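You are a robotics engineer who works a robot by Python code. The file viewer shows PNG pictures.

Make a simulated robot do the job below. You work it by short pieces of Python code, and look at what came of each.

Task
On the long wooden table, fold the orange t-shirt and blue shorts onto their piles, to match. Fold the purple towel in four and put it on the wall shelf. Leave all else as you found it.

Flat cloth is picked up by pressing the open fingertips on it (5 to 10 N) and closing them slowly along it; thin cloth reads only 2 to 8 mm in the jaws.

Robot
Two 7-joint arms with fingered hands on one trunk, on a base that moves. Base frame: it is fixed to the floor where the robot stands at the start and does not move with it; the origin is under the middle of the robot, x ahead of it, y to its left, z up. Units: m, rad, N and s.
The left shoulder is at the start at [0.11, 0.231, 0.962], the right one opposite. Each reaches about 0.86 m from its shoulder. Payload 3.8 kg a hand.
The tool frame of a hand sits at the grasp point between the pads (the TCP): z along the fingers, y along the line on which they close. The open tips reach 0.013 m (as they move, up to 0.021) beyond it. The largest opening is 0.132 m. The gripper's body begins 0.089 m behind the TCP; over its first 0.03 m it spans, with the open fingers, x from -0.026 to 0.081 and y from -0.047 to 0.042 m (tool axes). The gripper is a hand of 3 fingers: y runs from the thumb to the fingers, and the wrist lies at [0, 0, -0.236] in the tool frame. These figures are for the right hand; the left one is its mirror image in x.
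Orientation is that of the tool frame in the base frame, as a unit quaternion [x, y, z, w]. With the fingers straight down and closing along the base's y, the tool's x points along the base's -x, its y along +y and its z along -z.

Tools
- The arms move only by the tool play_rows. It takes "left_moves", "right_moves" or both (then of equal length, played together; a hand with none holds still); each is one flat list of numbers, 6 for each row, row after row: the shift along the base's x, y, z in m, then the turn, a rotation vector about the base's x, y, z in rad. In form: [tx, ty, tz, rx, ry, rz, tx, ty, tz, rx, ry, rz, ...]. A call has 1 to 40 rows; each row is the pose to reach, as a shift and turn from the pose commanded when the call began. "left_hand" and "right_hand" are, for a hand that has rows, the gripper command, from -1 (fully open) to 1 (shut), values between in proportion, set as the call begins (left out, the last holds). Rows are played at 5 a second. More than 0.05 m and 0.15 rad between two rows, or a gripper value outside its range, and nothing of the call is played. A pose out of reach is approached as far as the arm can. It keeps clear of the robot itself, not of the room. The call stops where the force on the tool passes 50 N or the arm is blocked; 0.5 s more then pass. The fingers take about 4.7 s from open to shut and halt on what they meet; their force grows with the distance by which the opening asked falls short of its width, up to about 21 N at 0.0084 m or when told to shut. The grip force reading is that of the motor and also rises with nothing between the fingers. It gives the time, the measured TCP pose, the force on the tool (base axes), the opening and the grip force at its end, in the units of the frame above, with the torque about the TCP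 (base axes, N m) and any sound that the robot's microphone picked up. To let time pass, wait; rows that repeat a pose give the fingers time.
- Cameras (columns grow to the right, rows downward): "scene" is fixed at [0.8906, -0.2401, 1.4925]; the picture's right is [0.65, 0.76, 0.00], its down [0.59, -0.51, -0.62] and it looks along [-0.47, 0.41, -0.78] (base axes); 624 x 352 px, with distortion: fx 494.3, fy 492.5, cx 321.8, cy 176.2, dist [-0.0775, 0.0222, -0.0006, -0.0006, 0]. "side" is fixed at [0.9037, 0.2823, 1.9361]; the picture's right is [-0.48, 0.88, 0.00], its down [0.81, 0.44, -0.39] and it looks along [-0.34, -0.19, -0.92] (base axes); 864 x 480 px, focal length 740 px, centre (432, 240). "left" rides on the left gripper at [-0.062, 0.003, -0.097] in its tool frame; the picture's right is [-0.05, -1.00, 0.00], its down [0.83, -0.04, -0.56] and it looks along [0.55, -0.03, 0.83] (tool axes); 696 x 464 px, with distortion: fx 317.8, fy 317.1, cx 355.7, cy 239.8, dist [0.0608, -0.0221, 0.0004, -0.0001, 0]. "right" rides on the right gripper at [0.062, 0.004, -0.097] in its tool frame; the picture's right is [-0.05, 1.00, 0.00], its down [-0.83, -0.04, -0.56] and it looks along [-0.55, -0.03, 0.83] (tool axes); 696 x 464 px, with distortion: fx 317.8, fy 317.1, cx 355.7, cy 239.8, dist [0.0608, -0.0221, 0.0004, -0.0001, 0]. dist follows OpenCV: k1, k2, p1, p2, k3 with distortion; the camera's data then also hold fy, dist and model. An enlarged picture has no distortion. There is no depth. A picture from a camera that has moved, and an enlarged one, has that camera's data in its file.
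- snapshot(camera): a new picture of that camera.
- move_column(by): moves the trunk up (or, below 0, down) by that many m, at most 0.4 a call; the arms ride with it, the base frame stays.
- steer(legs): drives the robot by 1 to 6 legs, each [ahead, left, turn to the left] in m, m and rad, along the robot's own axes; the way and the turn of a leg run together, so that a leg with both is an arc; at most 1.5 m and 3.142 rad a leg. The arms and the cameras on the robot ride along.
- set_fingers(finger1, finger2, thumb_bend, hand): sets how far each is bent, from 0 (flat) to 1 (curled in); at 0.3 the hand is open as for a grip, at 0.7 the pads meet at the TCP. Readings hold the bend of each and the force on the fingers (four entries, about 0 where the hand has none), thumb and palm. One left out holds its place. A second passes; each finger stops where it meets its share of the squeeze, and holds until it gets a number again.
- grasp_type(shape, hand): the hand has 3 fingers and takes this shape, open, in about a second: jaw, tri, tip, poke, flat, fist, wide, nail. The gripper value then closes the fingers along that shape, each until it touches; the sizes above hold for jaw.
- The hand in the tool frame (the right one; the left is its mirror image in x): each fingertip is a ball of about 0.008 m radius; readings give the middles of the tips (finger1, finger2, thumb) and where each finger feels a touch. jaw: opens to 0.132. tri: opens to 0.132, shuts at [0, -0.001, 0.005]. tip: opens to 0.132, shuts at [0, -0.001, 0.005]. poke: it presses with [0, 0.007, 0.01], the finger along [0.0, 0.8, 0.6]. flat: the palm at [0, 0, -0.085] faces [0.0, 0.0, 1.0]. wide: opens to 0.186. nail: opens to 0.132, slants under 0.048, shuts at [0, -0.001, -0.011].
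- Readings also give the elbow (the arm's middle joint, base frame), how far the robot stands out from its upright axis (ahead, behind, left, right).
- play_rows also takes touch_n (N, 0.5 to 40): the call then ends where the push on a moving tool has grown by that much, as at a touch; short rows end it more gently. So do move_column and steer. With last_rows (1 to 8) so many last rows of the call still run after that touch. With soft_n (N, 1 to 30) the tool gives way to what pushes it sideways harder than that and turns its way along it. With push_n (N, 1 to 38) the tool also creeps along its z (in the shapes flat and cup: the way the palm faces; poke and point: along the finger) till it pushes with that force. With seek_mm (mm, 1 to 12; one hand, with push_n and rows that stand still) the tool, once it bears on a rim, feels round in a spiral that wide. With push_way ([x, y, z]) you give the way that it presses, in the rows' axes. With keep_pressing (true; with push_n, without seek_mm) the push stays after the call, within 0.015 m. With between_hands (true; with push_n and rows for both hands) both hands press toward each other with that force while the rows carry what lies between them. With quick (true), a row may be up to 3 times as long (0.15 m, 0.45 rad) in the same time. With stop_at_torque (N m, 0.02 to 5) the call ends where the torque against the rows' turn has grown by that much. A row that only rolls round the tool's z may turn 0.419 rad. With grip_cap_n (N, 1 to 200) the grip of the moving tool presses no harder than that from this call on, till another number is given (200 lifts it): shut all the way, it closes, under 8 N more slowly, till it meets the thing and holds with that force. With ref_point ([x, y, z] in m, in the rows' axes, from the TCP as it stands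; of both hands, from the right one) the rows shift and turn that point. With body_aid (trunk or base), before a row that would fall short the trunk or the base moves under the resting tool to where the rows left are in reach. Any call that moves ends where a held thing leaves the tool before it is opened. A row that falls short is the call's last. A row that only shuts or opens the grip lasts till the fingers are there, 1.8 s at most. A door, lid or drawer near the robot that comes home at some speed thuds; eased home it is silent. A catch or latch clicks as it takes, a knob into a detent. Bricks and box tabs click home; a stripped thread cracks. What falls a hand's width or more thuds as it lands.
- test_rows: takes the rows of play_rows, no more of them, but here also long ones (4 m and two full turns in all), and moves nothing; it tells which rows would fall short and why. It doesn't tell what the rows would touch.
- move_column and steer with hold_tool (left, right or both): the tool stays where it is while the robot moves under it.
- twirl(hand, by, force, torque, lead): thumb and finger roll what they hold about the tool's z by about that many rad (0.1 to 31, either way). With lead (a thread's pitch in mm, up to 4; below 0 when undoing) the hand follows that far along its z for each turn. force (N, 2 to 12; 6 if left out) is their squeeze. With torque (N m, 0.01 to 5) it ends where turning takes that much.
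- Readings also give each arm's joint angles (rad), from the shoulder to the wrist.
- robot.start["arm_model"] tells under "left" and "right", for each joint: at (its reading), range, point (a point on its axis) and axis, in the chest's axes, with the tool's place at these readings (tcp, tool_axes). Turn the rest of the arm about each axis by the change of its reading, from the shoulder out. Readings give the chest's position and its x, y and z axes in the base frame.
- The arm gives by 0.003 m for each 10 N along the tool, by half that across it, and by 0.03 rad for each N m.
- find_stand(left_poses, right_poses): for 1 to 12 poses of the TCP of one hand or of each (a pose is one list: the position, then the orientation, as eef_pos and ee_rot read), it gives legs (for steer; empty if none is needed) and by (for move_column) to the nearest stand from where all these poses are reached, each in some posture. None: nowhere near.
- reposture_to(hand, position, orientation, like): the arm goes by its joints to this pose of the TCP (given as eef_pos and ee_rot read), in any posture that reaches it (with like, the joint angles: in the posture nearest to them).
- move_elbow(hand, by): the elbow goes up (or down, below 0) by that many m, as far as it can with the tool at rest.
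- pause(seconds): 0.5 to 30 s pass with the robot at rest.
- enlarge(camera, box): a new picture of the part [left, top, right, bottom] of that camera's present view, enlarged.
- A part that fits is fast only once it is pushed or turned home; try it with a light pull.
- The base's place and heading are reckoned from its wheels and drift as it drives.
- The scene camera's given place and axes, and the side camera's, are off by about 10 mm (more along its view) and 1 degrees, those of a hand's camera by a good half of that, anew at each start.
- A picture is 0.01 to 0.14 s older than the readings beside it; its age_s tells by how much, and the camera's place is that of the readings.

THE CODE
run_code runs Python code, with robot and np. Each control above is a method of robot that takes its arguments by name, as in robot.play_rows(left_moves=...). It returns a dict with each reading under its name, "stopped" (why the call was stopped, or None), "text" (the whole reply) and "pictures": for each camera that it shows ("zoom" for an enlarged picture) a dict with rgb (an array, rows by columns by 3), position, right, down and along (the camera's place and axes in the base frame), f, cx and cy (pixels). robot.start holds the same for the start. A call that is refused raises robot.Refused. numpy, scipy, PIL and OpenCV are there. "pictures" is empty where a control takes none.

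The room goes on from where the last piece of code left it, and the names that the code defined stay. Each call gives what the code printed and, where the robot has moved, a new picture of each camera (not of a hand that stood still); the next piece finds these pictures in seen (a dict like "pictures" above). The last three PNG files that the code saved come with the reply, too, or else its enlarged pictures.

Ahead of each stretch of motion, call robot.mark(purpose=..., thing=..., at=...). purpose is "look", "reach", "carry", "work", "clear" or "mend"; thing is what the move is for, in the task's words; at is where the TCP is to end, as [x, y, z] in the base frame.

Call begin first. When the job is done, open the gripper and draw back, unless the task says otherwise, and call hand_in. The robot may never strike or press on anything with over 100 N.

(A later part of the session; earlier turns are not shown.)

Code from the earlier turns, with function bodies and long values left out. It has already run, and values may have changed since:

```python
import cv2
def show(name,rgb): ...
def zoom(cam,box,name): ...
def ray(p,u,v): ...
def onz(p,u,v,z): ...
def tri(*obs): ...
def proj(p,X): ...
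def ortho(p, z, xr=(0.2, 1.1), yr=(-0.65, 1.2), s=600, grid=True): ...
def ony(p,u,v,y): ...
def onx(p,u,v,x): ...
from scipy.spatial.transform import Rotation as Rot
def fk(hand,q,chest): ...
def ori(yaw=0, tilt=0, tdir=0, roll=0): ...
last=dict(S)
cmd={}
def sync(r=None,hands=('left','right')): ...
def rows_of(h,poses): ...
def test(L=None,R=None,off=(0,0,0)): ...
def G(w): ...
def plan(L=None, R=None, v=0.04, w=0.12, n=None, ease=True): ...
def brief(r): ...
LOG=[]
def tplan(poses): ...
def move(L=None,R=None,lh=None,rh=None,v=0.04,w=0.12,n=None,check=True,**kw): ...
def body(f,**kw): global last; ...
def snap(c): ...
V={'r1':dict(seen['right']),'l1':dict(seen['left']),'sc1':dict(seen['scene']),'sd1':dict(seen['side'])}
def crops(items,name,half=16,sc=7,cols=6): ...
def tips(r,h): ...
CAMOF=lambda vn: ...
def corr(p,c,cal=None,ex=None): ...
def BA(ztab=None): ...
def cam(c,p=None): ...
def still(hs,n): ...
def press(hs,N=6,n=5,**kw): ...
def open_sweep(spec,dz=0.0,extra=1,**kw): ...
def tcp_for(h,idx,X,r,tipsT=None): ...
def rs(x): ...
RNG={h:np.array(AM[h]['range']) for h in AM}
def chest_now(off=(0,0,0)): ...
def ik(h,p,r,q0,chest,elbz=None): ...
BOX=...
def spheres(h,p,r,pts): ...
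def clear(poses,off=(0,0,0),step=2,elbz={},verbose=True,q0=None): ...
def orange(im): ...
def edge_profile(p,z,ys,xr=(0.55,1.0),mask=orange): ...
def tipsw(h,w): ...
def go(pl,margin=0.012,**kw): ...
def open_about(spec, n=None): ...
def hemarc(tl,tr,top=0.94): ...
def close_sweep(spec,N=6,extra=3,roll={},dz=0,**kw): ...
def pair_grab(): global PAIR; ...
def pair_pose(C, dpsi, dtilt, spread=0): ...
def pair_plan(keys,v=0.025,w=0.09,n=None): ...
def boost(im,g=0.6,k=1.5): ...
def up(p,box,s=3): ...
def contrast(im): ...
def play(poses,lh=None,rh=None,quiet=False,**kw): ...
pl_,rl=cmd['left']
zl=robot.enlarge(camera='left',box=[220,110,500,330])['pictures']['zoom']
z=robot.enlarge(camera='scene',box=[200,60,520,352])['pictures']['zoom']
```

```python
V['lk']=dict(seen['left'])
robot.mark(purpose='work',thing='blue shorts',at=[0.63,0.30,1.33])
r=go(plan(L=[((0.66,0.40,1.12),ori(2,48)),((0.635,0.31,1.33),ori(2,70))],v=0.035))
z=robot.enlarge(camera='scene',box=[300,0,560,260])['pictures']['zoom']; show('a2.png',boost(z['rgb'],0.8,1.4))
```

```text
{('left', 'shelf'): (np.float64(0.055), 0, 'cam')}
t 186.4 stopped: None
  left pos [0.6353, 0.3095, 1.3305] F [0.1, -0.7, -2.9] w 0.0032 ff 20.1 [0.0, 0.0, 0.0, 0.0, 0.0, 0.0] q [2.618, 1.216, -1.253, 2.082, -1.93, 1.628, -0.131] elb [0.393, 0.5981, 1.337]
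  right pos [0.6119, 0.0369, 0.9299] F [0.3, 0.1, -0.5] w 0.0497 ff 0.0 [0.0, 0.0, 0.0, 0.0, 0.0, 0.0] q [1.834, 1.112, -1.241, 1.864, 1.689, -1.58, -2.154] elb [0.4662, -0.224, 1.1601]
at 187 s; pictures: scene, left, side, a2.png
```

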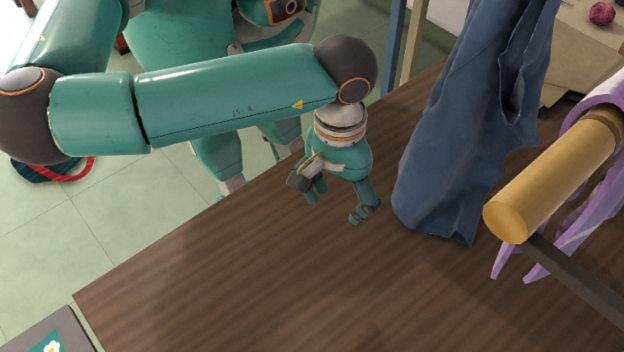

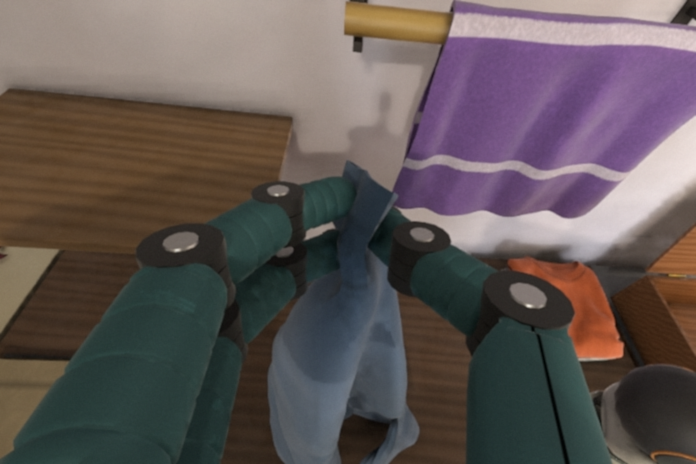

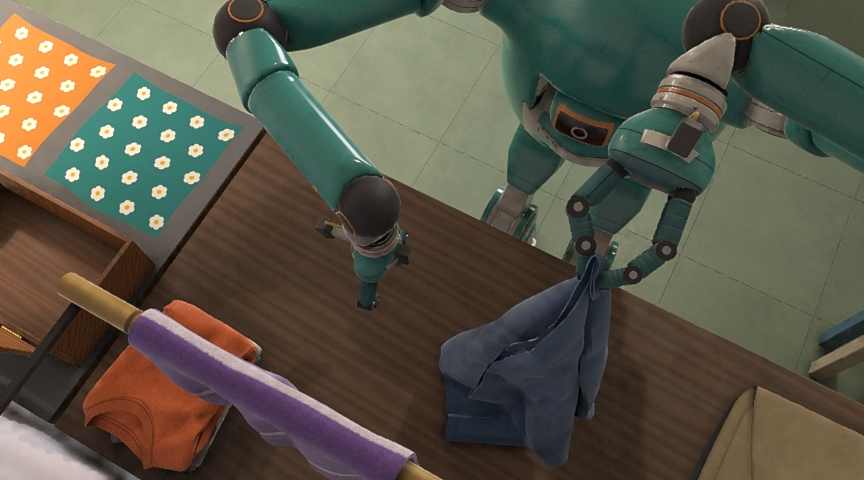

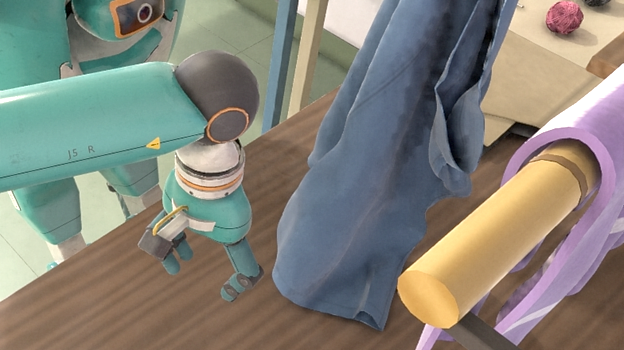

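```python
V['lshelf']=dict(seen['left'])
zc=robot.enlarge(camera='scene',box=[440,20,580,170])['pictures']['zoom']; show('a1.png',contrast(boost(zc['rgb'],0.8,1.5)))
zs=robot.enlarge(camera='side',box=[430,280,630,470])['pictures']['zoom']; show('a2.png',contrast(boost(zs['rgb'],0.8,1.5)))
pr_=snap('right'); show('a3.png',boost(pr_['rgb'],0.8,1.5))
```

```text
at 190 s; pictures: a1.png, a2.png, a3.png
```

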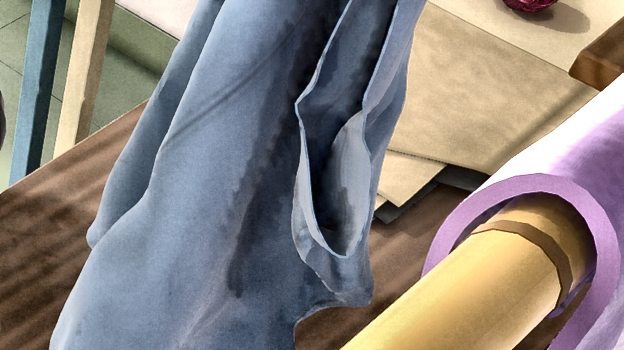

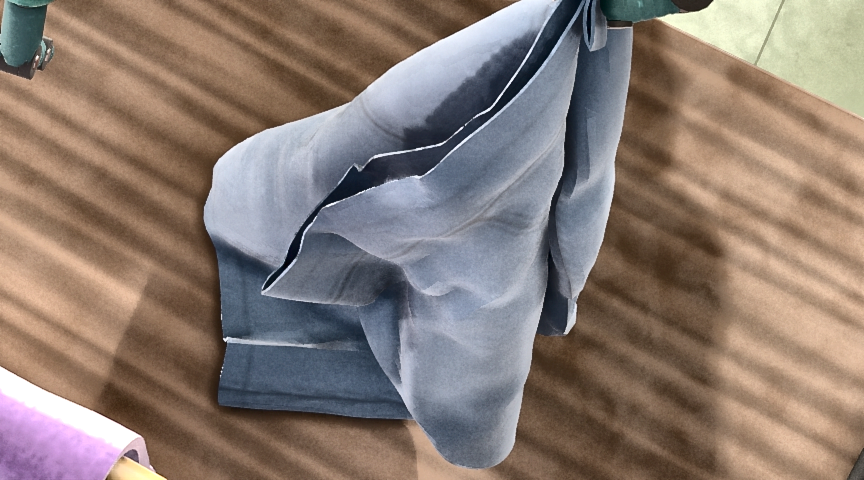

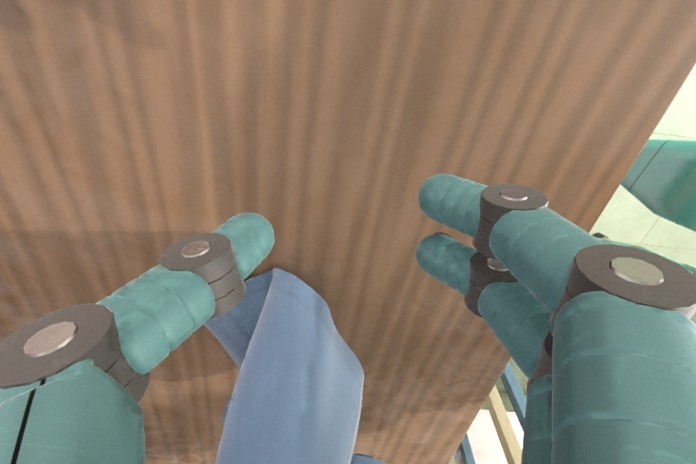

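```python
C_,S_=cam('scene',zc),cam('side',zs)
print('W2',tri((C_,342,257),(S_,262,293)))
print('near panel kink',tri((C_,296,103),(S_,355,166)))
print('far panel kink',tri((C_,333,145),(S_,320,208)),tri((C_,364,108),(S_,420,177)))
print('seam',tri((C_,335,295),(S_,335,302)),tri((C_,370,303),(S_,370,305)))
print('left pinch',tri((cam('side',snap('side')),600,272),(cam('left',snap('left')),365,225)),last['left_eef_pos'])
```

```text
W2 (array([0.7389, 0.2324, 1.0569]), [0.0066, 0.0066])
near panel kink (array([0.6778, 0.2469, 1.1168]), [0.005, 0.005])
far panel kink (array([0.7043, 0.2416, 1.1103]), [0.0082, 0.0082]) (array([0.6854, 0.2771, 1.1157]), [0.0217, 0.0217])
seam (array([0.7249, 0.2643, 1.0006]), [0.0167, 0.0167]) (array([0.7295, 0.2804, 0.9979]), [0.0285, 0.0285])
left pinch (array([0.6325, 0.3037, 1.3359]), [0.0006, 0.0006]) [0.6353, 0.3095, 1.3305]
at 192 s; pictures: none, as the robot has not moved
```

```python
zc=robot.enlarge(camera='scene',box=[470,50,560,150])['pictures']['zoom']; show('a1.png',contrast(boost(zc['rgb'],0.8,1.5)))
zs=robot.enlarge(camera='side',box=[450,330,570,430])['pictures']['zoom']; show('a2.png',contrast(boost(zs['rgb'],0.8,1.5)))
def frame(z,y):
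    z=np.array(z,float); z/=np.linalg.norm(z); y=np.array(y,float); y-=(y@z)*z; y/=np.linalg.norm(y)
    return Rot.from_matrix(np.stack([np.cross(y,z),y,z],1))
for zt in ((0.1,0.45,-0.89),(0.0,0.6,-0.8),(0.15,0.3,-0.9)):
  for n_ in ((-0.56,-0.76,-0.34),(-0.75,-0.6,-0.3)):
    o=frame(zt,n_); X=np.array([0.722,0.245,1.045])
    pl=plan(R=[((0.66,0.10,1.05),o),(X-0.07*o.apply([0,0,1]),o),(X,o)]); print(zt,n_,tplan(pl)); b=clear({'right':pl['right']})
```

```text
(0.1, 0.45, -0.89) (-0.56, -0.76, -0.34) right hand would fall short: row 10, 11, 12, 13, 14, 15, 16, 17 (row 10: joint 7 at its end (1 is at the shoulder); short by 0.004 m and 0.017 rad; another posture of the arm reaches the last pose; with body_aid the robot looks for a place from which the rows are in reach)
right q end [ 1.88  0.63 -0.86  1.31  1.57 -1.51 -2.98] elbow [ 0.524 -0.085  1.14 ]
{('right', 'ikerr'): (np.float64(0.015), 14), ('right', 'towel'): (np.float64(0.039), 16, 'cam')}
(0.1, 0.45, -0.89) (-0.75, -0.6, -0.3) every row is in reach
right q end [ 2.    0.68 -1.09  1.23  1.78 -1.39 -2.84] elbow [ 0.52  -0.087  1.176]
{('right', 'towel'): (np.float64(0.049), 12, 'cam')}
(0.0, 0.6, -0.8) (-0.56, -0.76, -0.34) right hand would fall short: row 10, 11, 12, 13, 14, 15, 16, 17 (row 10: joint 7 at its end (1 is at the shoulder); short by 0.01 m and 0.052 rad; another posture of the arm reaches the last pose; with body_aid the robot looks for a place from which the rows are in reach)
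right q end [ 1.74  0.6  -0.66  1.34  1.57 -1.52 -2.98] elbow [ 0.521 -0.094  1.096]
{('right', 'ikerr'): (np.float64(0.03), 12), ('right', 'towel'): (np.float64(0.029), 14, 'cam')}
(0.0, 0.6, -0.8) (-0.75, -0.6, -0.3) every row is in reach
right q end [ 1.92  0.7  -1.02  1.18  1.92 -1.34 -2.96] elbow [ 0.52  -0.102  1.154]
{('right', 'towel'): (np.float64(0.039), 12, 'cam')}
(0.15, 0.3, -0.9) (-0.56, -0.76, -0.34) right hand would fall short: row 13, 14, 15, 16 (row 13: joint 7 at its end (1 is at the shoulder); short by 0.015 m and 0.0 rad; another posture of the arm reaches the last pose; with body_aid the robot looks for a place from which the rows are in reach)
right q end [ 2.    0.6  -1.01  1.25  1.57 -1.54 -2.98] elbow [ 0.523 -0.065  1.17 ]
{('right', 'ikerr'): (np.float64(0.008), 12), ('right', 'towel'): (np.float64(0.045), 15, 'cam')}
(0.15, 0.3, -0.9) (-0.75, -0.6, -0.3) every row is in reach
right q end [ 2.07  0.63 -1.14  1.22  1.69 -1.46 -2.77] elbow [ 0.52  -0.066  1.191]
{('right', 'towel'): (np.float64(0.056), 13, 'cam')}
at 198 s; pictures: scene, side, a1.png, a2.png
```

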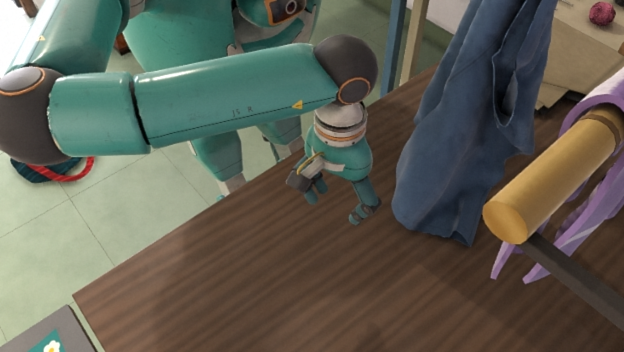

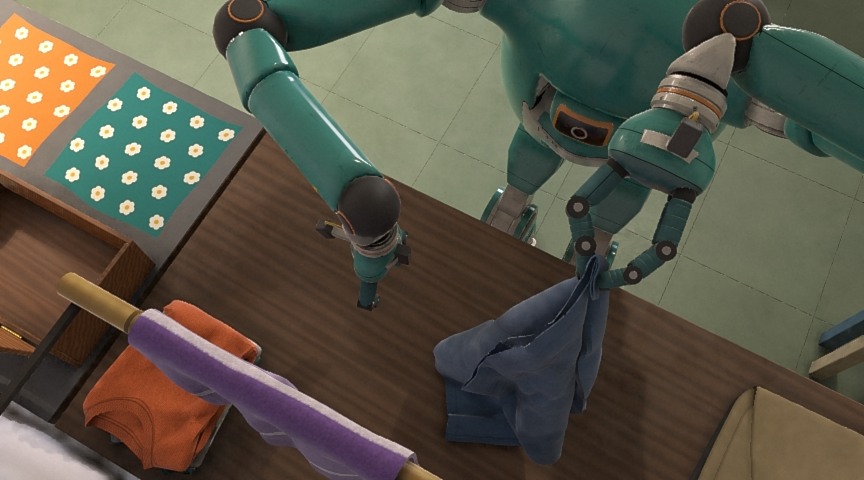

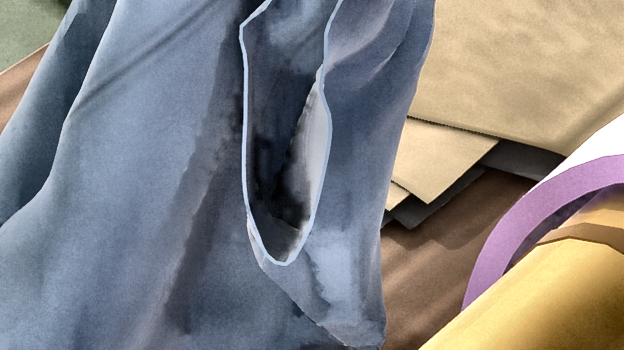

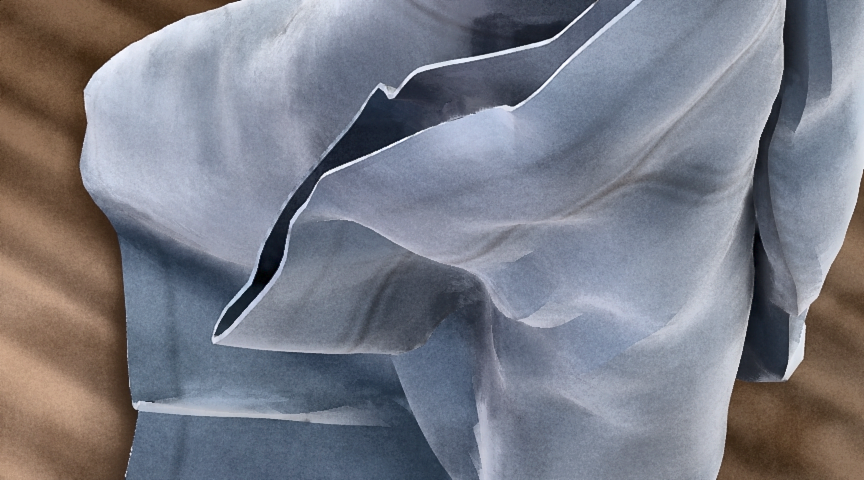

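```python
C_,S_=cam('scene',zc),cam('side',zs)
print('W2',tri((C_,280,264),(S_,214,342)))
print('near kink',tri((C_,240,28),(S_,380,87)))
print('far kink',tri((C_,318,80),(S_,322,175)))
print('seam',tri((C_,335,340),(S_,390,353)))
fr=[]
for i in range(4):
    r_=robot.snapshot(camera='side'); fr.append(boost(r_['pictures']['side']['rgb'][320:470,420:620],0.8,1.5)); print(r_.get('t'),r_['text'][:60].replace('\n',' '))
show('a1.png',cv2.resize(np.vstack([np.hstack(fr[:2]),np.hstack(fr[2:])]),None,fx=2,fy=2))
```

```text
W2 (array([0.7278, 0.2345, 1.0437]), [0.0064, 0.0064])
near kink (array([0.6721, 0.2459, 1.1165]), [0.0032, 0.0032])
far kink (array([0.7023, 0.2443, 1.116 ]), [0.0014, 0.0014])
seam (array([0.7218, 0.2772, 0.9873]), [0.0177, 0.0177])
None taken
None taken
None taken
None taken
at 201 s; pictures: a1.png
```

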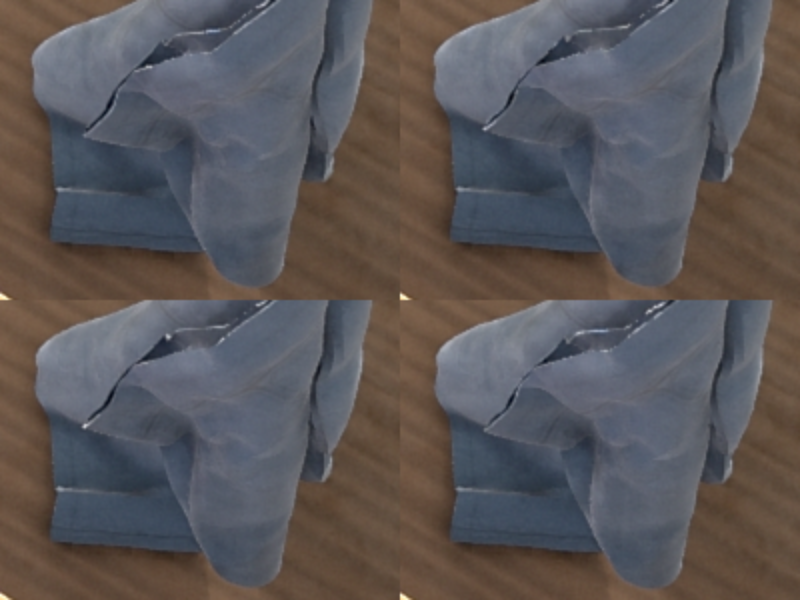

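```python
oR=frame((0.15,0.33,-0.9),(-0.75,-0.6,-0.3))
robot.mark(purpose='reach',thing='blue shorts',at=[0.742,0.19,1.07])
r=go(plan(R=[((0.68,0.09,1.02),oR),((0.742,0.188,1.068),oR)],v=0.03),rh=G(0.075))
zs=robot.enlarge(camera='side',box=[380,300,580,460])['pictures']['zoom']; show('a2.png',boost(zs['rgb'],0.8,1.5))
show('a1.png',boost(snap('right')['rgb'],0.8,1.5)); print(tips(last,'right'))
```

```text
{('right', 'towel'): (np.float64(0.036), 11, 'cam')}
t 204.7 stopped: None
  left pos [0.6353, 0.3097, 1.3303] F [0.5, -0.3, -2.7] w 0.0032 ff 20.3 [0.0, 0.1, 0.0, 0.0, 0.0, 0.0] q [2.62, 1.218, -1.253, 2.082, -1.93, 1.63, -0.133] elb [0.393, 0.5981, 1.337]
  right pos [0.7422, 0.1872, 1.0683] F [0.3, -0.3, 0.2] w 0.0749 ff 0.0 [0.1, 0.0, 0.1, 0.0, 0.0, 0.0] q [2.047, 0.735, -1.079, 1.185, 1.73, -1.513, -2.899] elb [0.5141, -0.102, 1.1931]
[[0.71816371 0.15358709 1.04588977]
 [0.70117572 0.17108703 1.05054273]
 [0.77751274 0.21527752 1.07961694]]
at 205 s; pictures: scene, right, side, a2.png, a1.png
```

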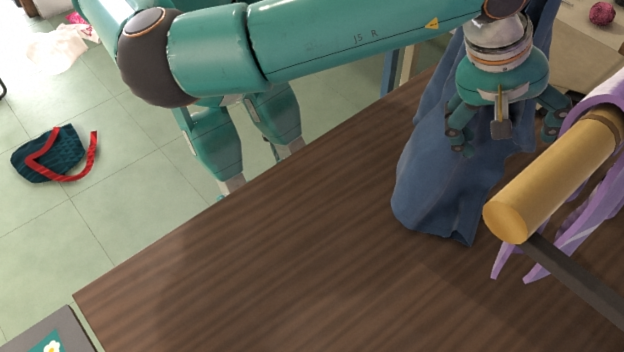

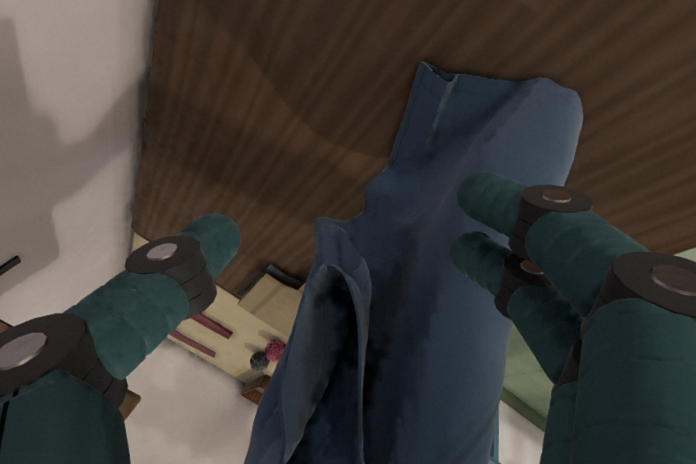

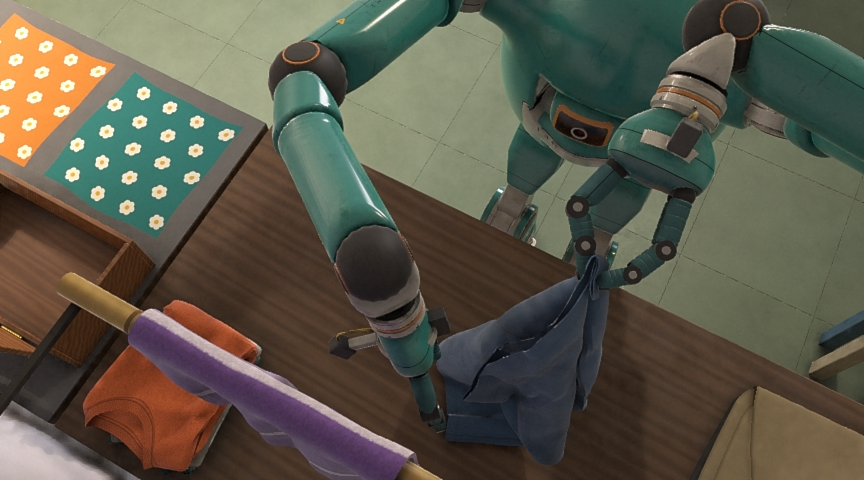

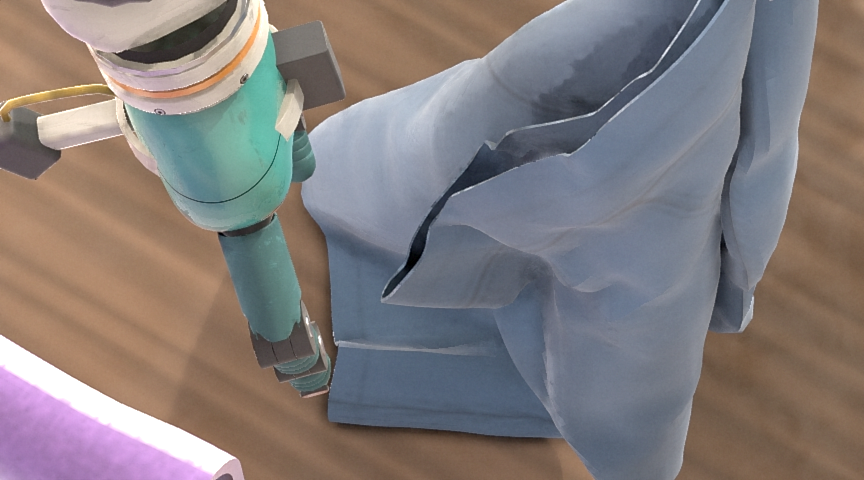

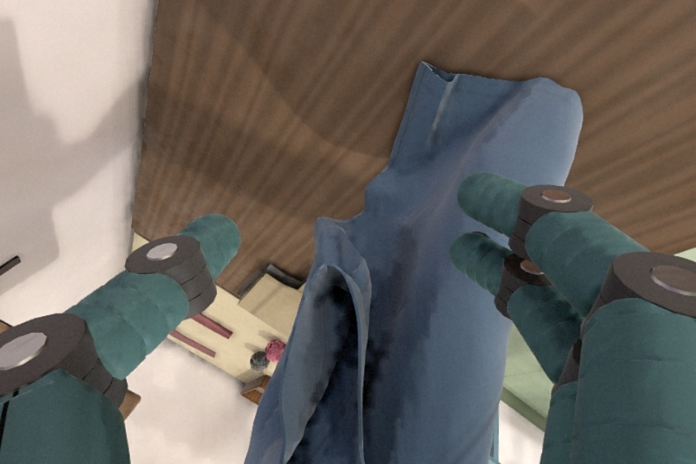

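```python
cr=cam('right',snap('right')); S_=cam('side',zs)
for nm,a,b in(('W2',(330,266),(383,300)),('seam',(322,219),(508,307)),('far edge',(300,370),(430,222))):
    X,e=tri((cr,*a),(S_,*b)); print(nm,X,e,'tool',cmd['right'][1].inv().apply(X-cmd['right'][0]).round(3))
```

```text
W2 [0.7331 0.2341 1.0479] [0.0011, 0.0011] tool [-0.037 -0.014  0.033]
seam [0.7224 0.278  0.9907] [0.0212, 0.0212] tool [-0.067 -0.012  0.099]
far edge [0.7143 0.2406 1.0973] [0.0059, 0.0059] tool [-0.062 -0.02  -0.014]
at 205 s; pictures: none, as the robot has not moved
```

```python
pr,rr=cmd['right']; X=pr+rr.apply([-0.063,-0.015,0.038])
robot.mark(purpose='reach',thing='blue shorts',at=[float(v) for v in X])
r=go(plan(R=[(pr+rr.apply([-0.02,-0.013,0.028]),rr),(X,rr)],v=0.016),quiet=True)
r=play(still(('right',),2),rh=1,grip_cap_n=20,quiet=True)
r=play(still(('right',),5),rh=1)
show('a1.png',boost(snap('right')['rgb'],0.8,1.5))
zs=robot.enlarge(camera='side',box=[380,300,580,460])['pictures']['zoom']; show('a2.png',boost(zs['rgb'],0.8,1.5))
```

```text
{('right', 'towel'): (np.float64(0.035), 2, 'cam')}
t 211.4 stopped: None
  left pos [0.6354, 0.3098, 1.3303] F [0.4, -0.4, -2.7] w 0.0032 ff 20.1 [0.0, 0.0, 0.0, 0.0, 0.0, 0.1] q [2.618, 1.218, -1.253, 2.082, -1.93, 1.628, -0.133] elb [0.393, 0.5981, 1.337]
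  right pos [0.7178, 0.2551, 1.0475] F [0.5, -0.3, -0.4] w 0.0 ff 19.6 [0.0, 0.0, 0.0, 0.1, 0.0, 0.0] q [2.061, 0.618, -1.117, 1.223, 1.691, -1.449, -2.758] elb [0.5201, -0.0638, 1.1879]
at 212 s; pictures: scene, right, side, a1.png, a2.png
```

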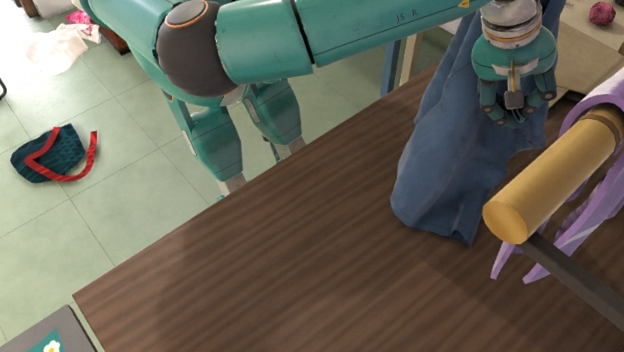

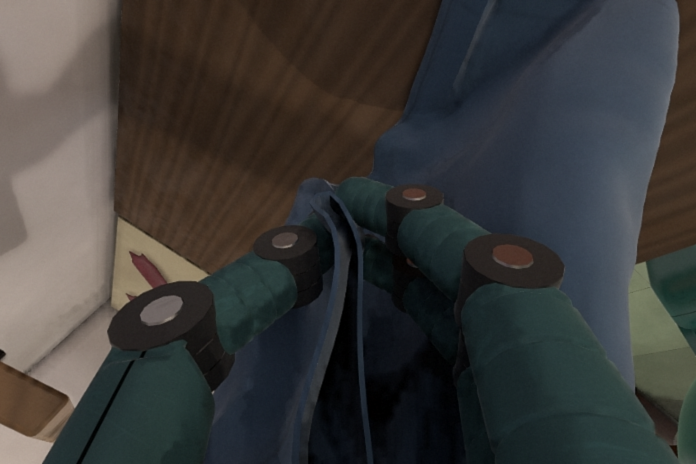

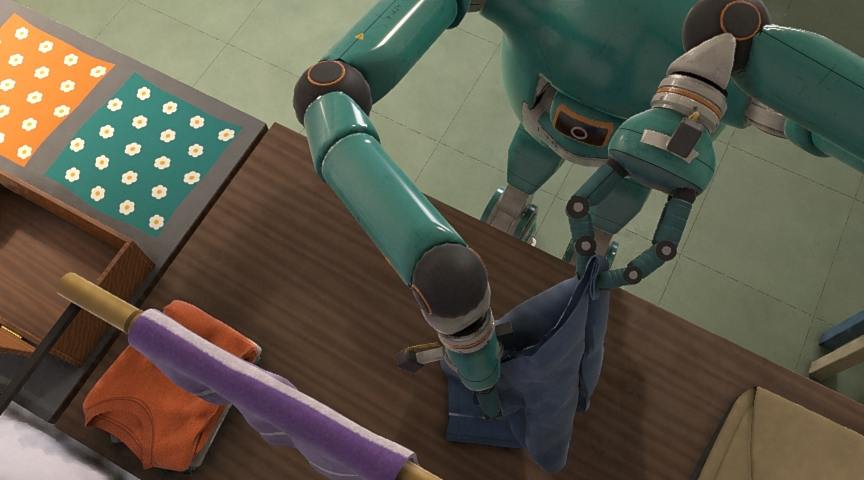

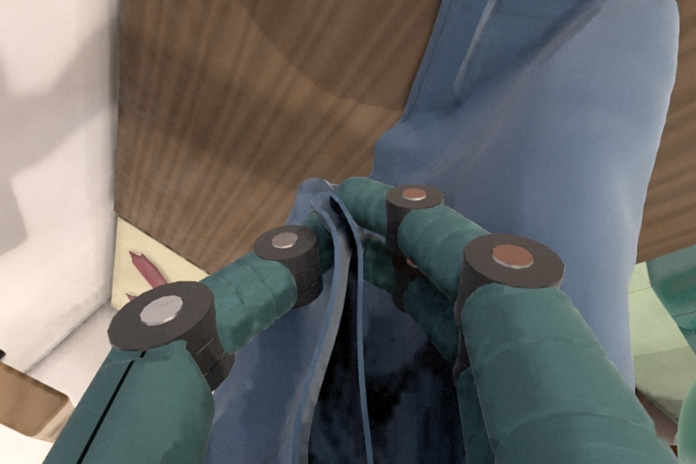

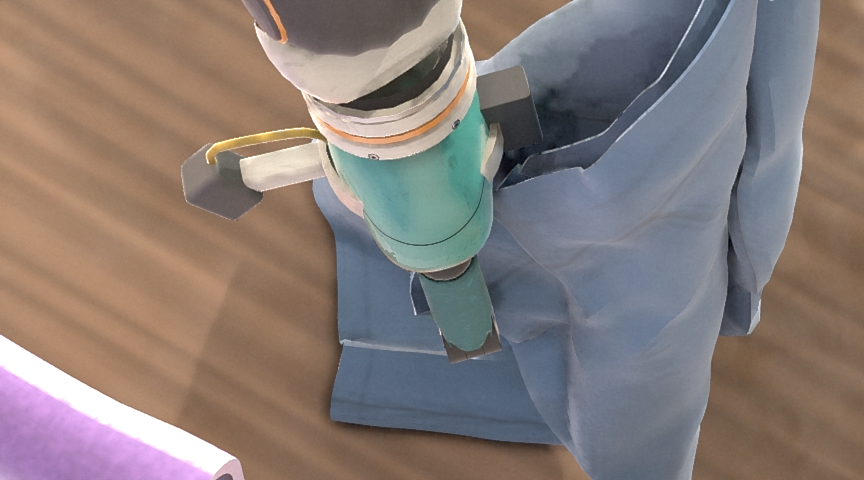

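```python
print('bag',onz(cam('scene',snap('scene')),90,170,0.03).round(2),onz(cam('scene',snap('scene')),60,180,0.03).round(2))
robot.mark(purpose='work',thing='blue shorts',at=[0.61,0.085,1.32])
pl=plan(L=[((0.625,0.345,1.33),ori(2,68)),((0.61,0.375,1.32),ori(0,65))],R=[((0.68,0.15,1.17),ori(105,28,15)),((0.61,0.085,1.32),ori(90,55))],v=0.03)
r=go(pl)
z=robot.enlarge(camera='scene',box=[240,0,560,260])['pictures']['zoom']; show('a2.png',boost(z['rgb'],0.8,1.4))
```

```text
bag [-0.57 -0.13  0.03] [-0.6  -0.24  0.03]
{}
t 215.0 stopped: None
  left pos [0.6099, 0.3748, 1.3206] F [0.1, -0.6, -1.3] w 0.0032 ff 20.4 [0.0, 0.0, 0.1, 0.0, 0.0, 0.1] q [2.595, 1.426, -1.187, 2.154, -1.772, 1.623, -0.283] elb [0.356, 0.6509, 1.3162]
  right pos [0.6102, 0.0841, 1.32] F [0.2, 0.2, -1.4] w 0.0 ff 19.8 [0.0, 0.0, 0.0, 0.1, 0.1, 0.1] q [2.527, 1.129, -1.042, 1.923, 1.436, -1.808, -1.845] elb [0.41, -0.188, 1.3302]
at 215 s; pictures: scene, right, left, side, a2.png
```

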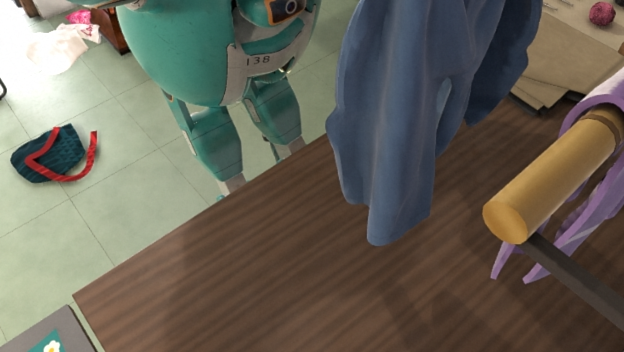

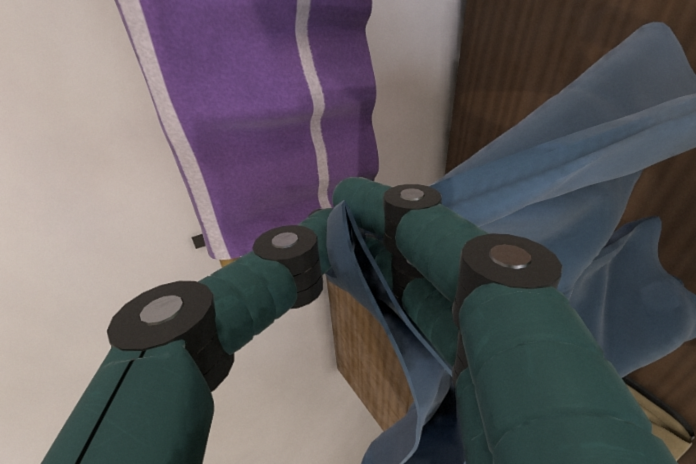

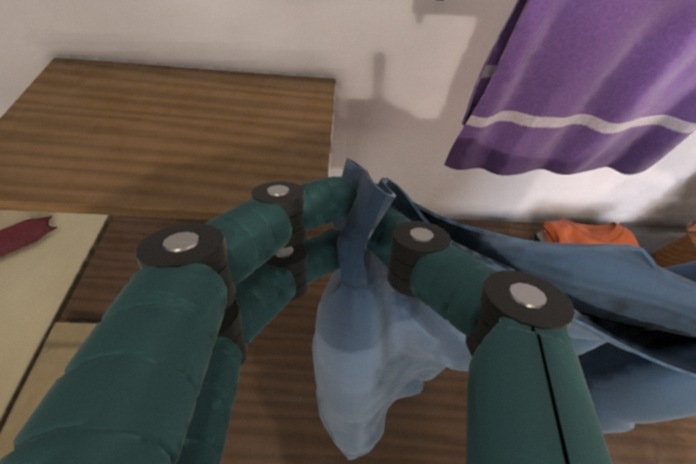

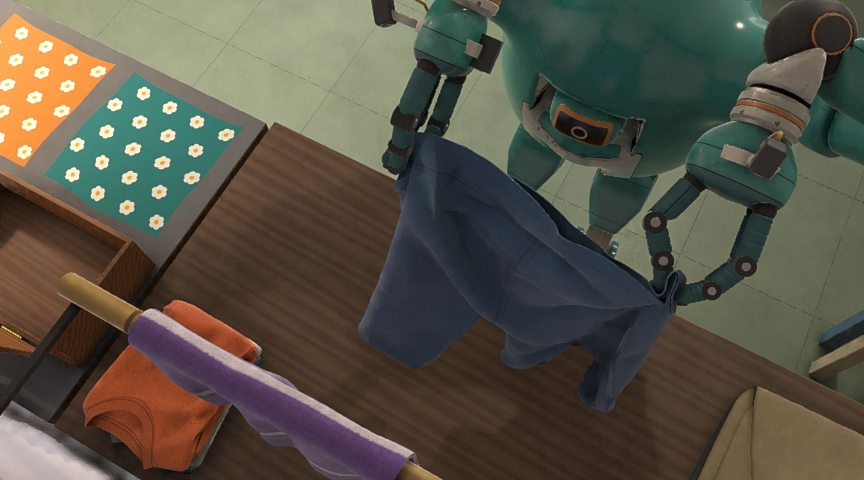

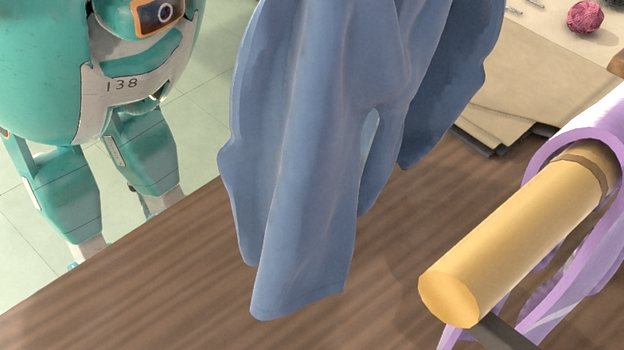

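```python
for c in ['scene','side']:
    p=snap(c); show(c+'.png',cv2.resize(p['rgb'],None,fx=1.5,fy=1.5,interpolation=cv2.INTER_CUBIC))
pl_=snap('left'); pr_=snap('right')
show('hands.png',np.hstack([pl_['rgb'],pr_['rgb']]))
print(last['text'])
```

```text
t: 215.0
left_eef_pos: [0.6099, 0.3748, 1.3206]
left_ee_rot: [-0.002, 0.844, 0.0, 0.537]
left_ft_force: [0.1, -0.6, -1.3]
left_ft_torque: [0.01, -0.02, 0.05]
left_gripper_width: 0.0032
left_finger_force: 20.4
left_shape: jaw
left_bend: [0.72, 0.71, 0.66]
left_finger forces: [0.0, 0.0, 0.1, 0.0, 0.0, 0.1]
left_fingertips: [[-0.0125, 0.0033, 0.0056], [0.0119, 0.0037, 0.0055], [0.0003, -0.0142, 0.0035]]
left_joint angles: [2.595, 1.426, -1.187, 2.154, -1.772, 1.623, -0.283]
left_elbow: [0.356, 0.6509, 1.3162]
right_eef_pos: [0.6102, 0.0841, 1.32]
right_ee_rot: [0.628, -0.627, 0.325, -0.326]
right_ft_force: [0.2, 0.2, -1.4]
right_ft_torque: [-0.07, 0.05, 0.03]
right_gripper_width: 0.0
right_finger_force: 19.8
right_shape: jaw
right_bend: [0.71, 0.7, 0.7]
right_finger forces: [0.0, 0.0, 0.0, 0.1, 0.1, 0.1]
right_fingertips: [[0.0113, 0.004, 0.0068], [-0.0118, 0.0059, 0.0058], [-0.0002, -0.0063, 0.004]]
right_joint angles: [2.527, 1.129, -1.042, 1.923, 1.436, -1.808, -1.845]
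right_elbow: [0.41, -0.188, 1.3302]
left joints allow a turn about the tool's z of: [2.618, -3.316]
right joints allow a turn about the tool's z of: [4.887, -1.047]
trunk travel left (down, up): [-0.414, 0.068]
robot x, y, heading: [0.1319, 0.1979, -0.007]
stands out: [0.5, 0.28, 0.52, 0.45]
chest position: [0.1588, 0.197, 1.1159]
chest axes: [[0.9283, -0.0065, -0.3719], [0.007, 1.0, 0.0], [0.3719, -0.0026, 0.9283]]
stops so far: 1
at 219 s; pictures: scene.png, side.png, hands.png
```

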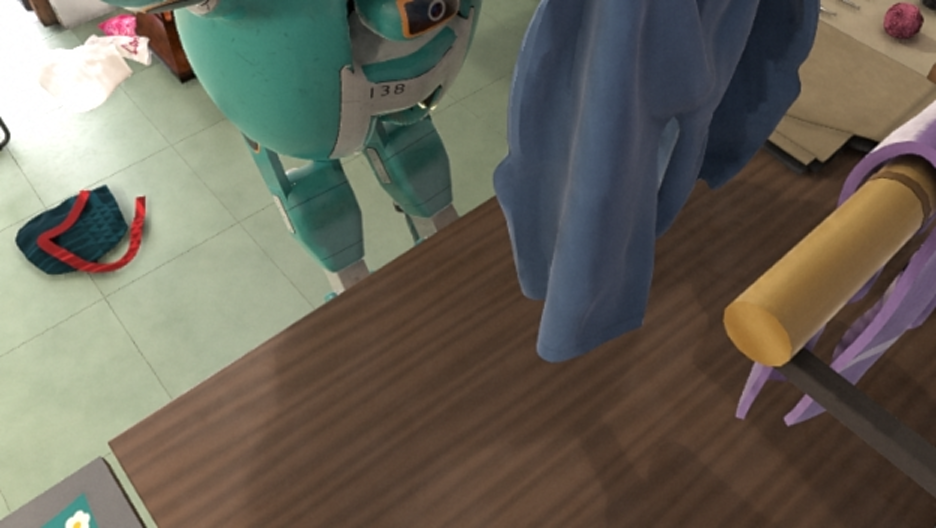

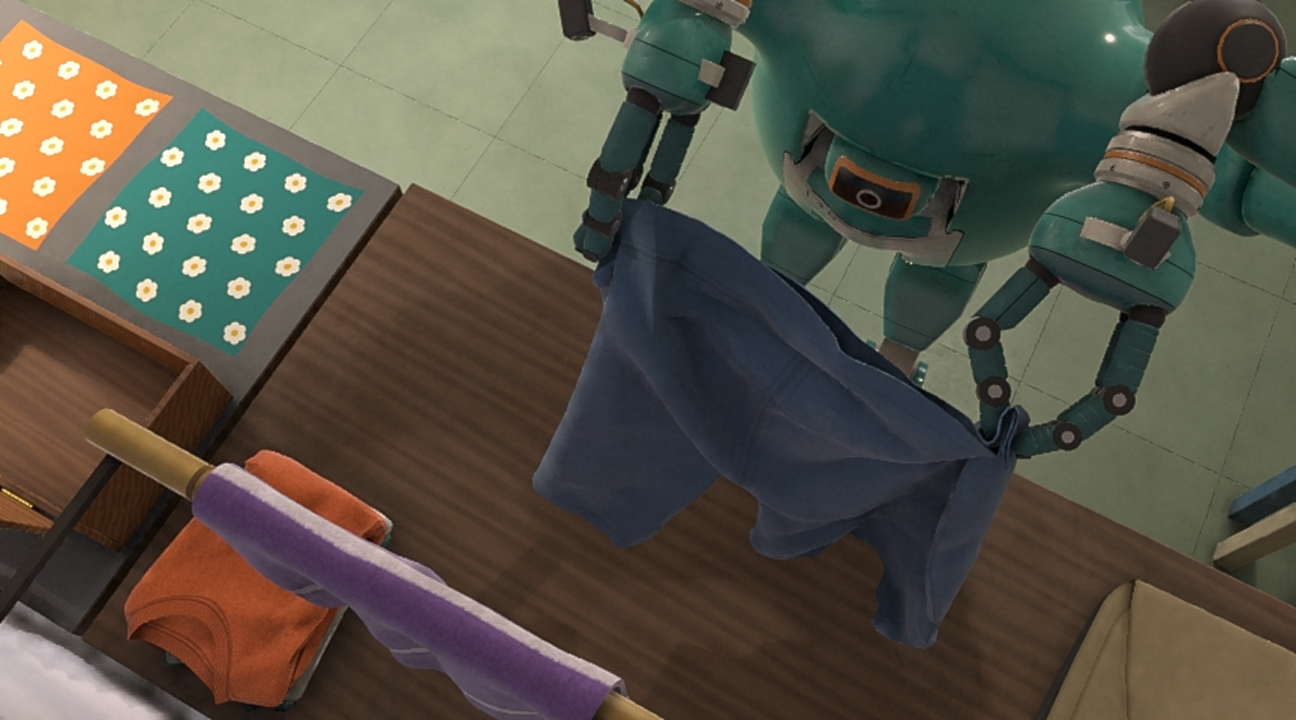

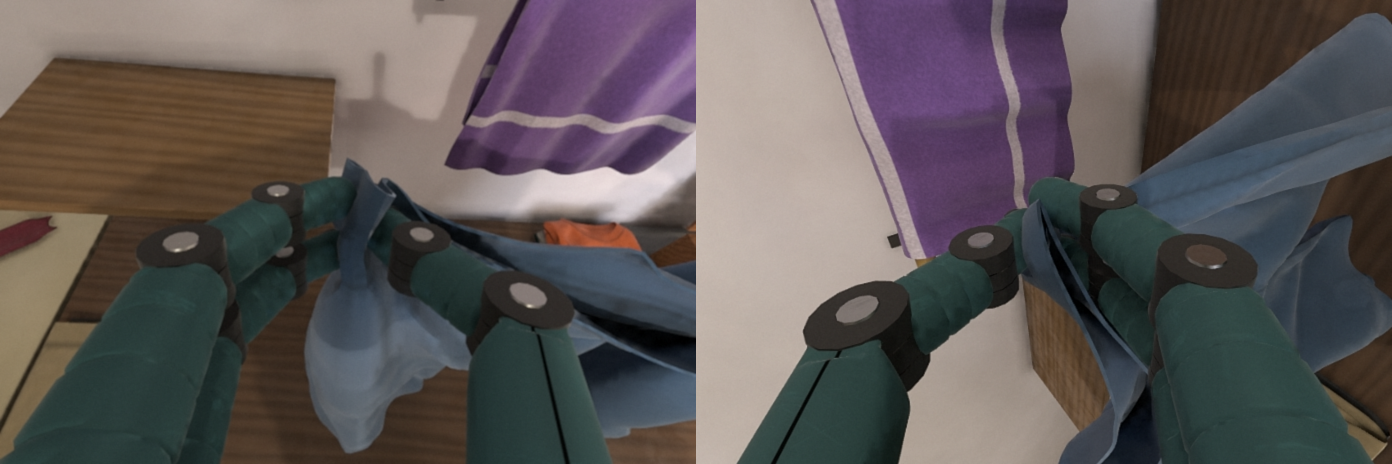

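```python
z1=zoom('side',[340,120,700,440],'z1.png')
z2=zoom('side',[670,360,864,480],'z2.png')
show('lk.png',V['lk']['rgb']); print(V.keys())
```

```text
dict_keys(['r1', 'l1', 'sc1', 'sd1', 'r2', 'l2', 'sc2', 'sd2', 'sc0', 'sd0', 'r0', 'l0', 'zc', 'za', 'zf', 'r3', 'l3', 'rz', 'lz', 'r4', 'l4', 'r5', 'l5', 'sd5', 'lk', 'lshelf'])
at 222 s; pictures: z1.png, z2.png, lk.png
```

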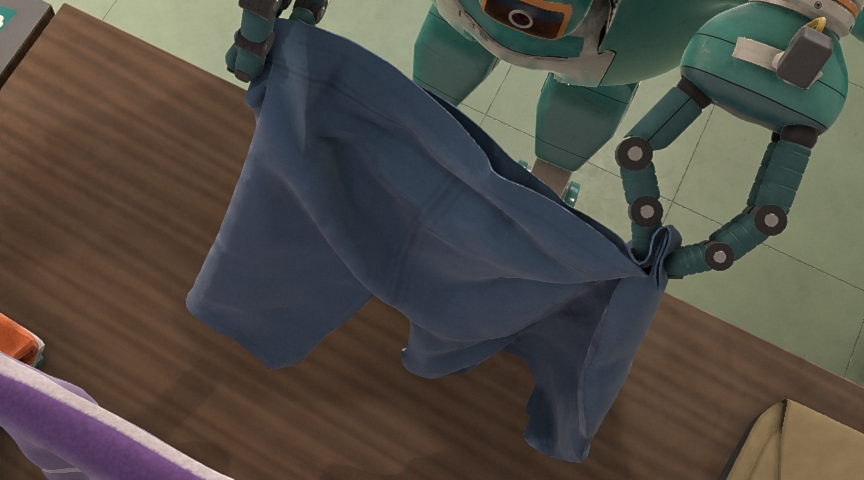

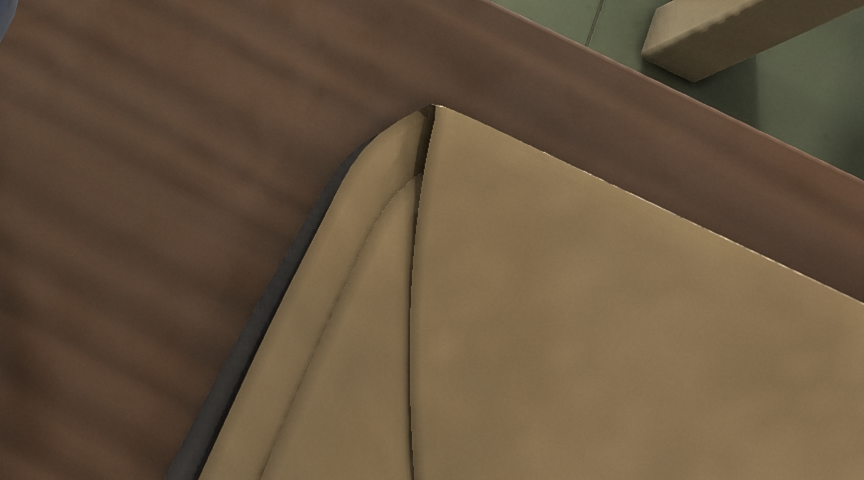

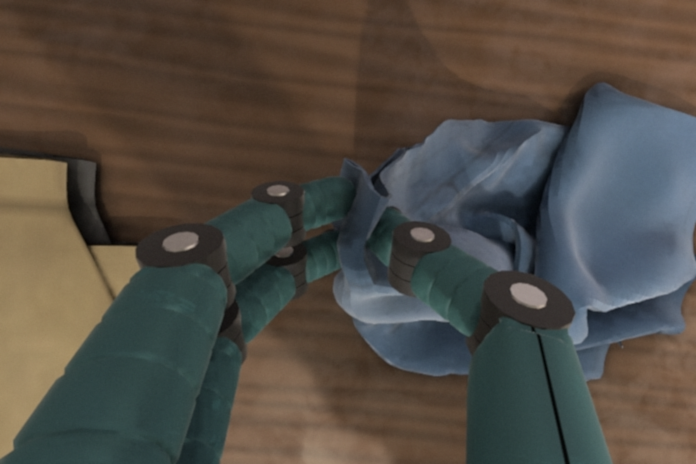

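```python
sc=cam('scene',snap('scene')); sd=cam('side',snap('side'))
for nm,a,b in [('R outer',(535,487),(556,360)),('R inner',(625,547),(643,325)),('R outer b',(535,487),(530,297))]:
    print(nm,tri((sd,a[0]/1.5,a[1]/1.5),(sc,b[0]/1.5,b[1]/1.5)))
for nm,a in [('Linner',(765,556)),('Louter',(925,645)),('L mid',(878,630))]:
    print(nm,[onz(sd,a[0]/1.5,a[1]/1.5,z).round(3) for z in(0.8,0.86)])
for nm,b in [('woodleg',(185,80)),('cloth',(148,60)),('bag',(140,240)),('foot',(330,300))]:
    print(nm,onz(sc,b[0]/1.5,b[1]/1.5,0).round(2))
print([ (round(r['t']),r['chest position']) for r in LOG[::12]])
```

```text
R outer (array([0.6838, 0.0408, 0.9168]), [0.0027, 0.0027])
R inner (array([0.6966, 0.1437, 0.8954]), [0.0041, 0.0041])
R outer b (array([0.6716, 0.0445, 0.9753]), [0.0282, 0.0282])
Linner [array([0.612, 0.263, 0.8  ]), array([0.628, 0.264, 0.86 ])]
Louter [array([0.618, 0.445, 0.8  ]), array([0.633, 0.437, 0.86 ])]
L mid [array([0.626, 0.398, 0.8  ]), array([0.641, 0.392, 0.86 ])]
woodleg [-1.19  0.32  0.  ]
cloth [-1.38  0.27  0.  ]
bag [-0.64 -0.09  0.  ]
foot [-0.15  0.19 -0.  ]
[(3, [0.0649, 0.0001, 0.9494]), (36, [0.1865, 0.2221, 0.9504]), (57, [0.2417, 0.2021, 0.9513]), (91, [0.2419, 0.2023, 0.9501]), (131, [0.2254, -0.0908, 1.1175]), (154, [0.225, -0.0908, 1.1168]), (186, [0.1592, 0.1974, 1.1156])]
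at 223 s; pictures: none, as the robot has not moved
```

```python
r57=[r for r in LOG if 56<r['t']<60][0]
print(r57['chest position'],r57['chest axes'],r57['robot x, y, heading'],r57['left_joint angles'],r57['right_joint angles'],r57['left_elbow'],r57['right_elbow'])
def chest_at(bx,by,hd=0,dz=0):
    Rz=Rot.from_euler('z',hd,degrees=True); b0=r57['robot x, y, heading']; R0_=Rot.from_euler('z',-b0[2])
    rel=R0_.apply(np.array(r57['chest position'])-[b0[0],b0[1],0])
    return (Rz.apply(rel)+[bx,by,dz],[list(Rz.apply(R0_.apply(a))) for a in r57['chest axes']])
def evalp(ch,P,q0=None,elbz={}):
    SP={};out={}
    for h,(p,r) in P.items():
        q=np.array((q0 or {}).get(h,last[h+'_joint angles']))
        q,e,er,pts=ik(h,np.array(p,float),r,q,ch,elbz.get(h)); SP[h]=spheres(h,np.array(p,float),r,pts); out[h]=q
        d={b:min((round(float(np.linalg.norm(c-np.clip(c,lo,hi))-rad),3),nm) for c,rad,nm in SP[h]) for b,(lo,hi) in BOX.items()}
        wr=np.array(p)+r.apply([0,0,-0.236])
        print(' ',h,'err',round(e,3),round(er,2),'q',q.round(2),'elb',pts[3].round(2),'reach',round(float(np.linalg.norm(wr-pts[1])),3),{k:v for k,v in d.items() if v[0]<0.06})
    if len(SP)==2: print('  arms',min((round(float(np.linalg.norm(c-c2)-a-b),3),n1,n2) for c,a,n1 in SP['left'] for c2,b,n2 in SP['right']))
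    return out
print(RNG)
for by in (0.2,0.28):
  for tl in (25,35):
    print(by,tl); evalp(chest_at(0.19,by),{'left':((0.86,0.35,0.80),ori(0,tl)),'right':((0.86,0.035,0.80),ori(90,tl-10))})
```

```text
[0.2417, 0.2021, 0.9513] [[0.8133, -0.0015, -0.5818], [0.0019, 1.0, 0.0], [0.5818, -0.0011, 0.8133]] [0.1774, 0.202, -0.007] [2.199, 0.941, -1.236, 1.276, -1.599, 1.766, -2.878] [2.323, 1.03, -1.405, 1.571, 1.81, -1.62, 1.058] [0.5901, 0.5471, 1.0019] [0.574, -0.162, 1.0362]
{'left': array([[-1.15192,  2.96706],
       [-0.40143,  2.56563],
       [-2.56563,  2.56563],
       [ 0.03491,  2.51327],
       [-2.86234,  2.86234],
       [-2.00713,  2.00713],
       [-3.00197,  3.00197]]), 'right': array([[-1.15192,  2.96706],
       [-0.40143,  2.56563],
       [-2.56563,  2.56563],
       [ 0.03491,  2.51327],
       [-2.86234,  2.86234],
       [-2.00713,  2.00713],
       [-3.00197,  3.00197]])}
0.2 25
  left err 0.0 0.0 q [ 2.2   1.08 -1.38  1.62 -1.79  1.35 -0.51] elb [0.58 0.59 1.01] reach 0.471 {'shelf': (0.056, 'fore')}
  right err 0.0 0.0 q [ 2.11  1.03 -1.2   1.44  1.44 -1.54 -2.26] elb [ 0.59 -0.18  0.99] reach 0.506 {}
  arms (0.222, 'hand', 'hand')
0.2 35
  left err 0.0 0.0 q [ 2.18  1.14 -1.41  1.79 -1.99  1.27 -0.34] elb [0.57 0.61 1.01] reach 0.434 {}
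  right err 0.0 0.0 q [ 2.09  1.12 -1.23  1.64  1.3  -1.42 -2.12] elb [ 0.58 -0.2   0.99] reach 0.466 {}
  arms (0.222, 'hand', 'hand')
0.28 25
  left err 0.0 0.0 q [ 2.24  0.88 -1.38  1.52 -1.81  1.4  -0.41] elb [0.61 0.61 1.01] reach 0.491 {'shelf': (0.055, 'fore')}
  right err 0.0 0.0 q [ 2.06  1.2  -1.18  1.46  1.48 -1.51 -2.4 ] elb [ 0.56 -0.14  0.99] reach 0.502 {}
  arms (0.222, 'hand', 'hand')
0.28 35
  left err 0.0 0.0 q [ 2.23  0.93 -1.42  1.69 -2.01  1.34 -0.24] elb [0.6  0.62 1.  ] reach 0.456 {}
  right err 0.0 0.0 q [ 2.04  1.3  -1.21  1.66  1.36 -1.35 -2.27] elb [ 0.54 -0.17  0.99] reach 0.462 {}
  arms (0.222, 'hand', 'hand')
at 223 s; pictures: none, as the robot has not moved
```

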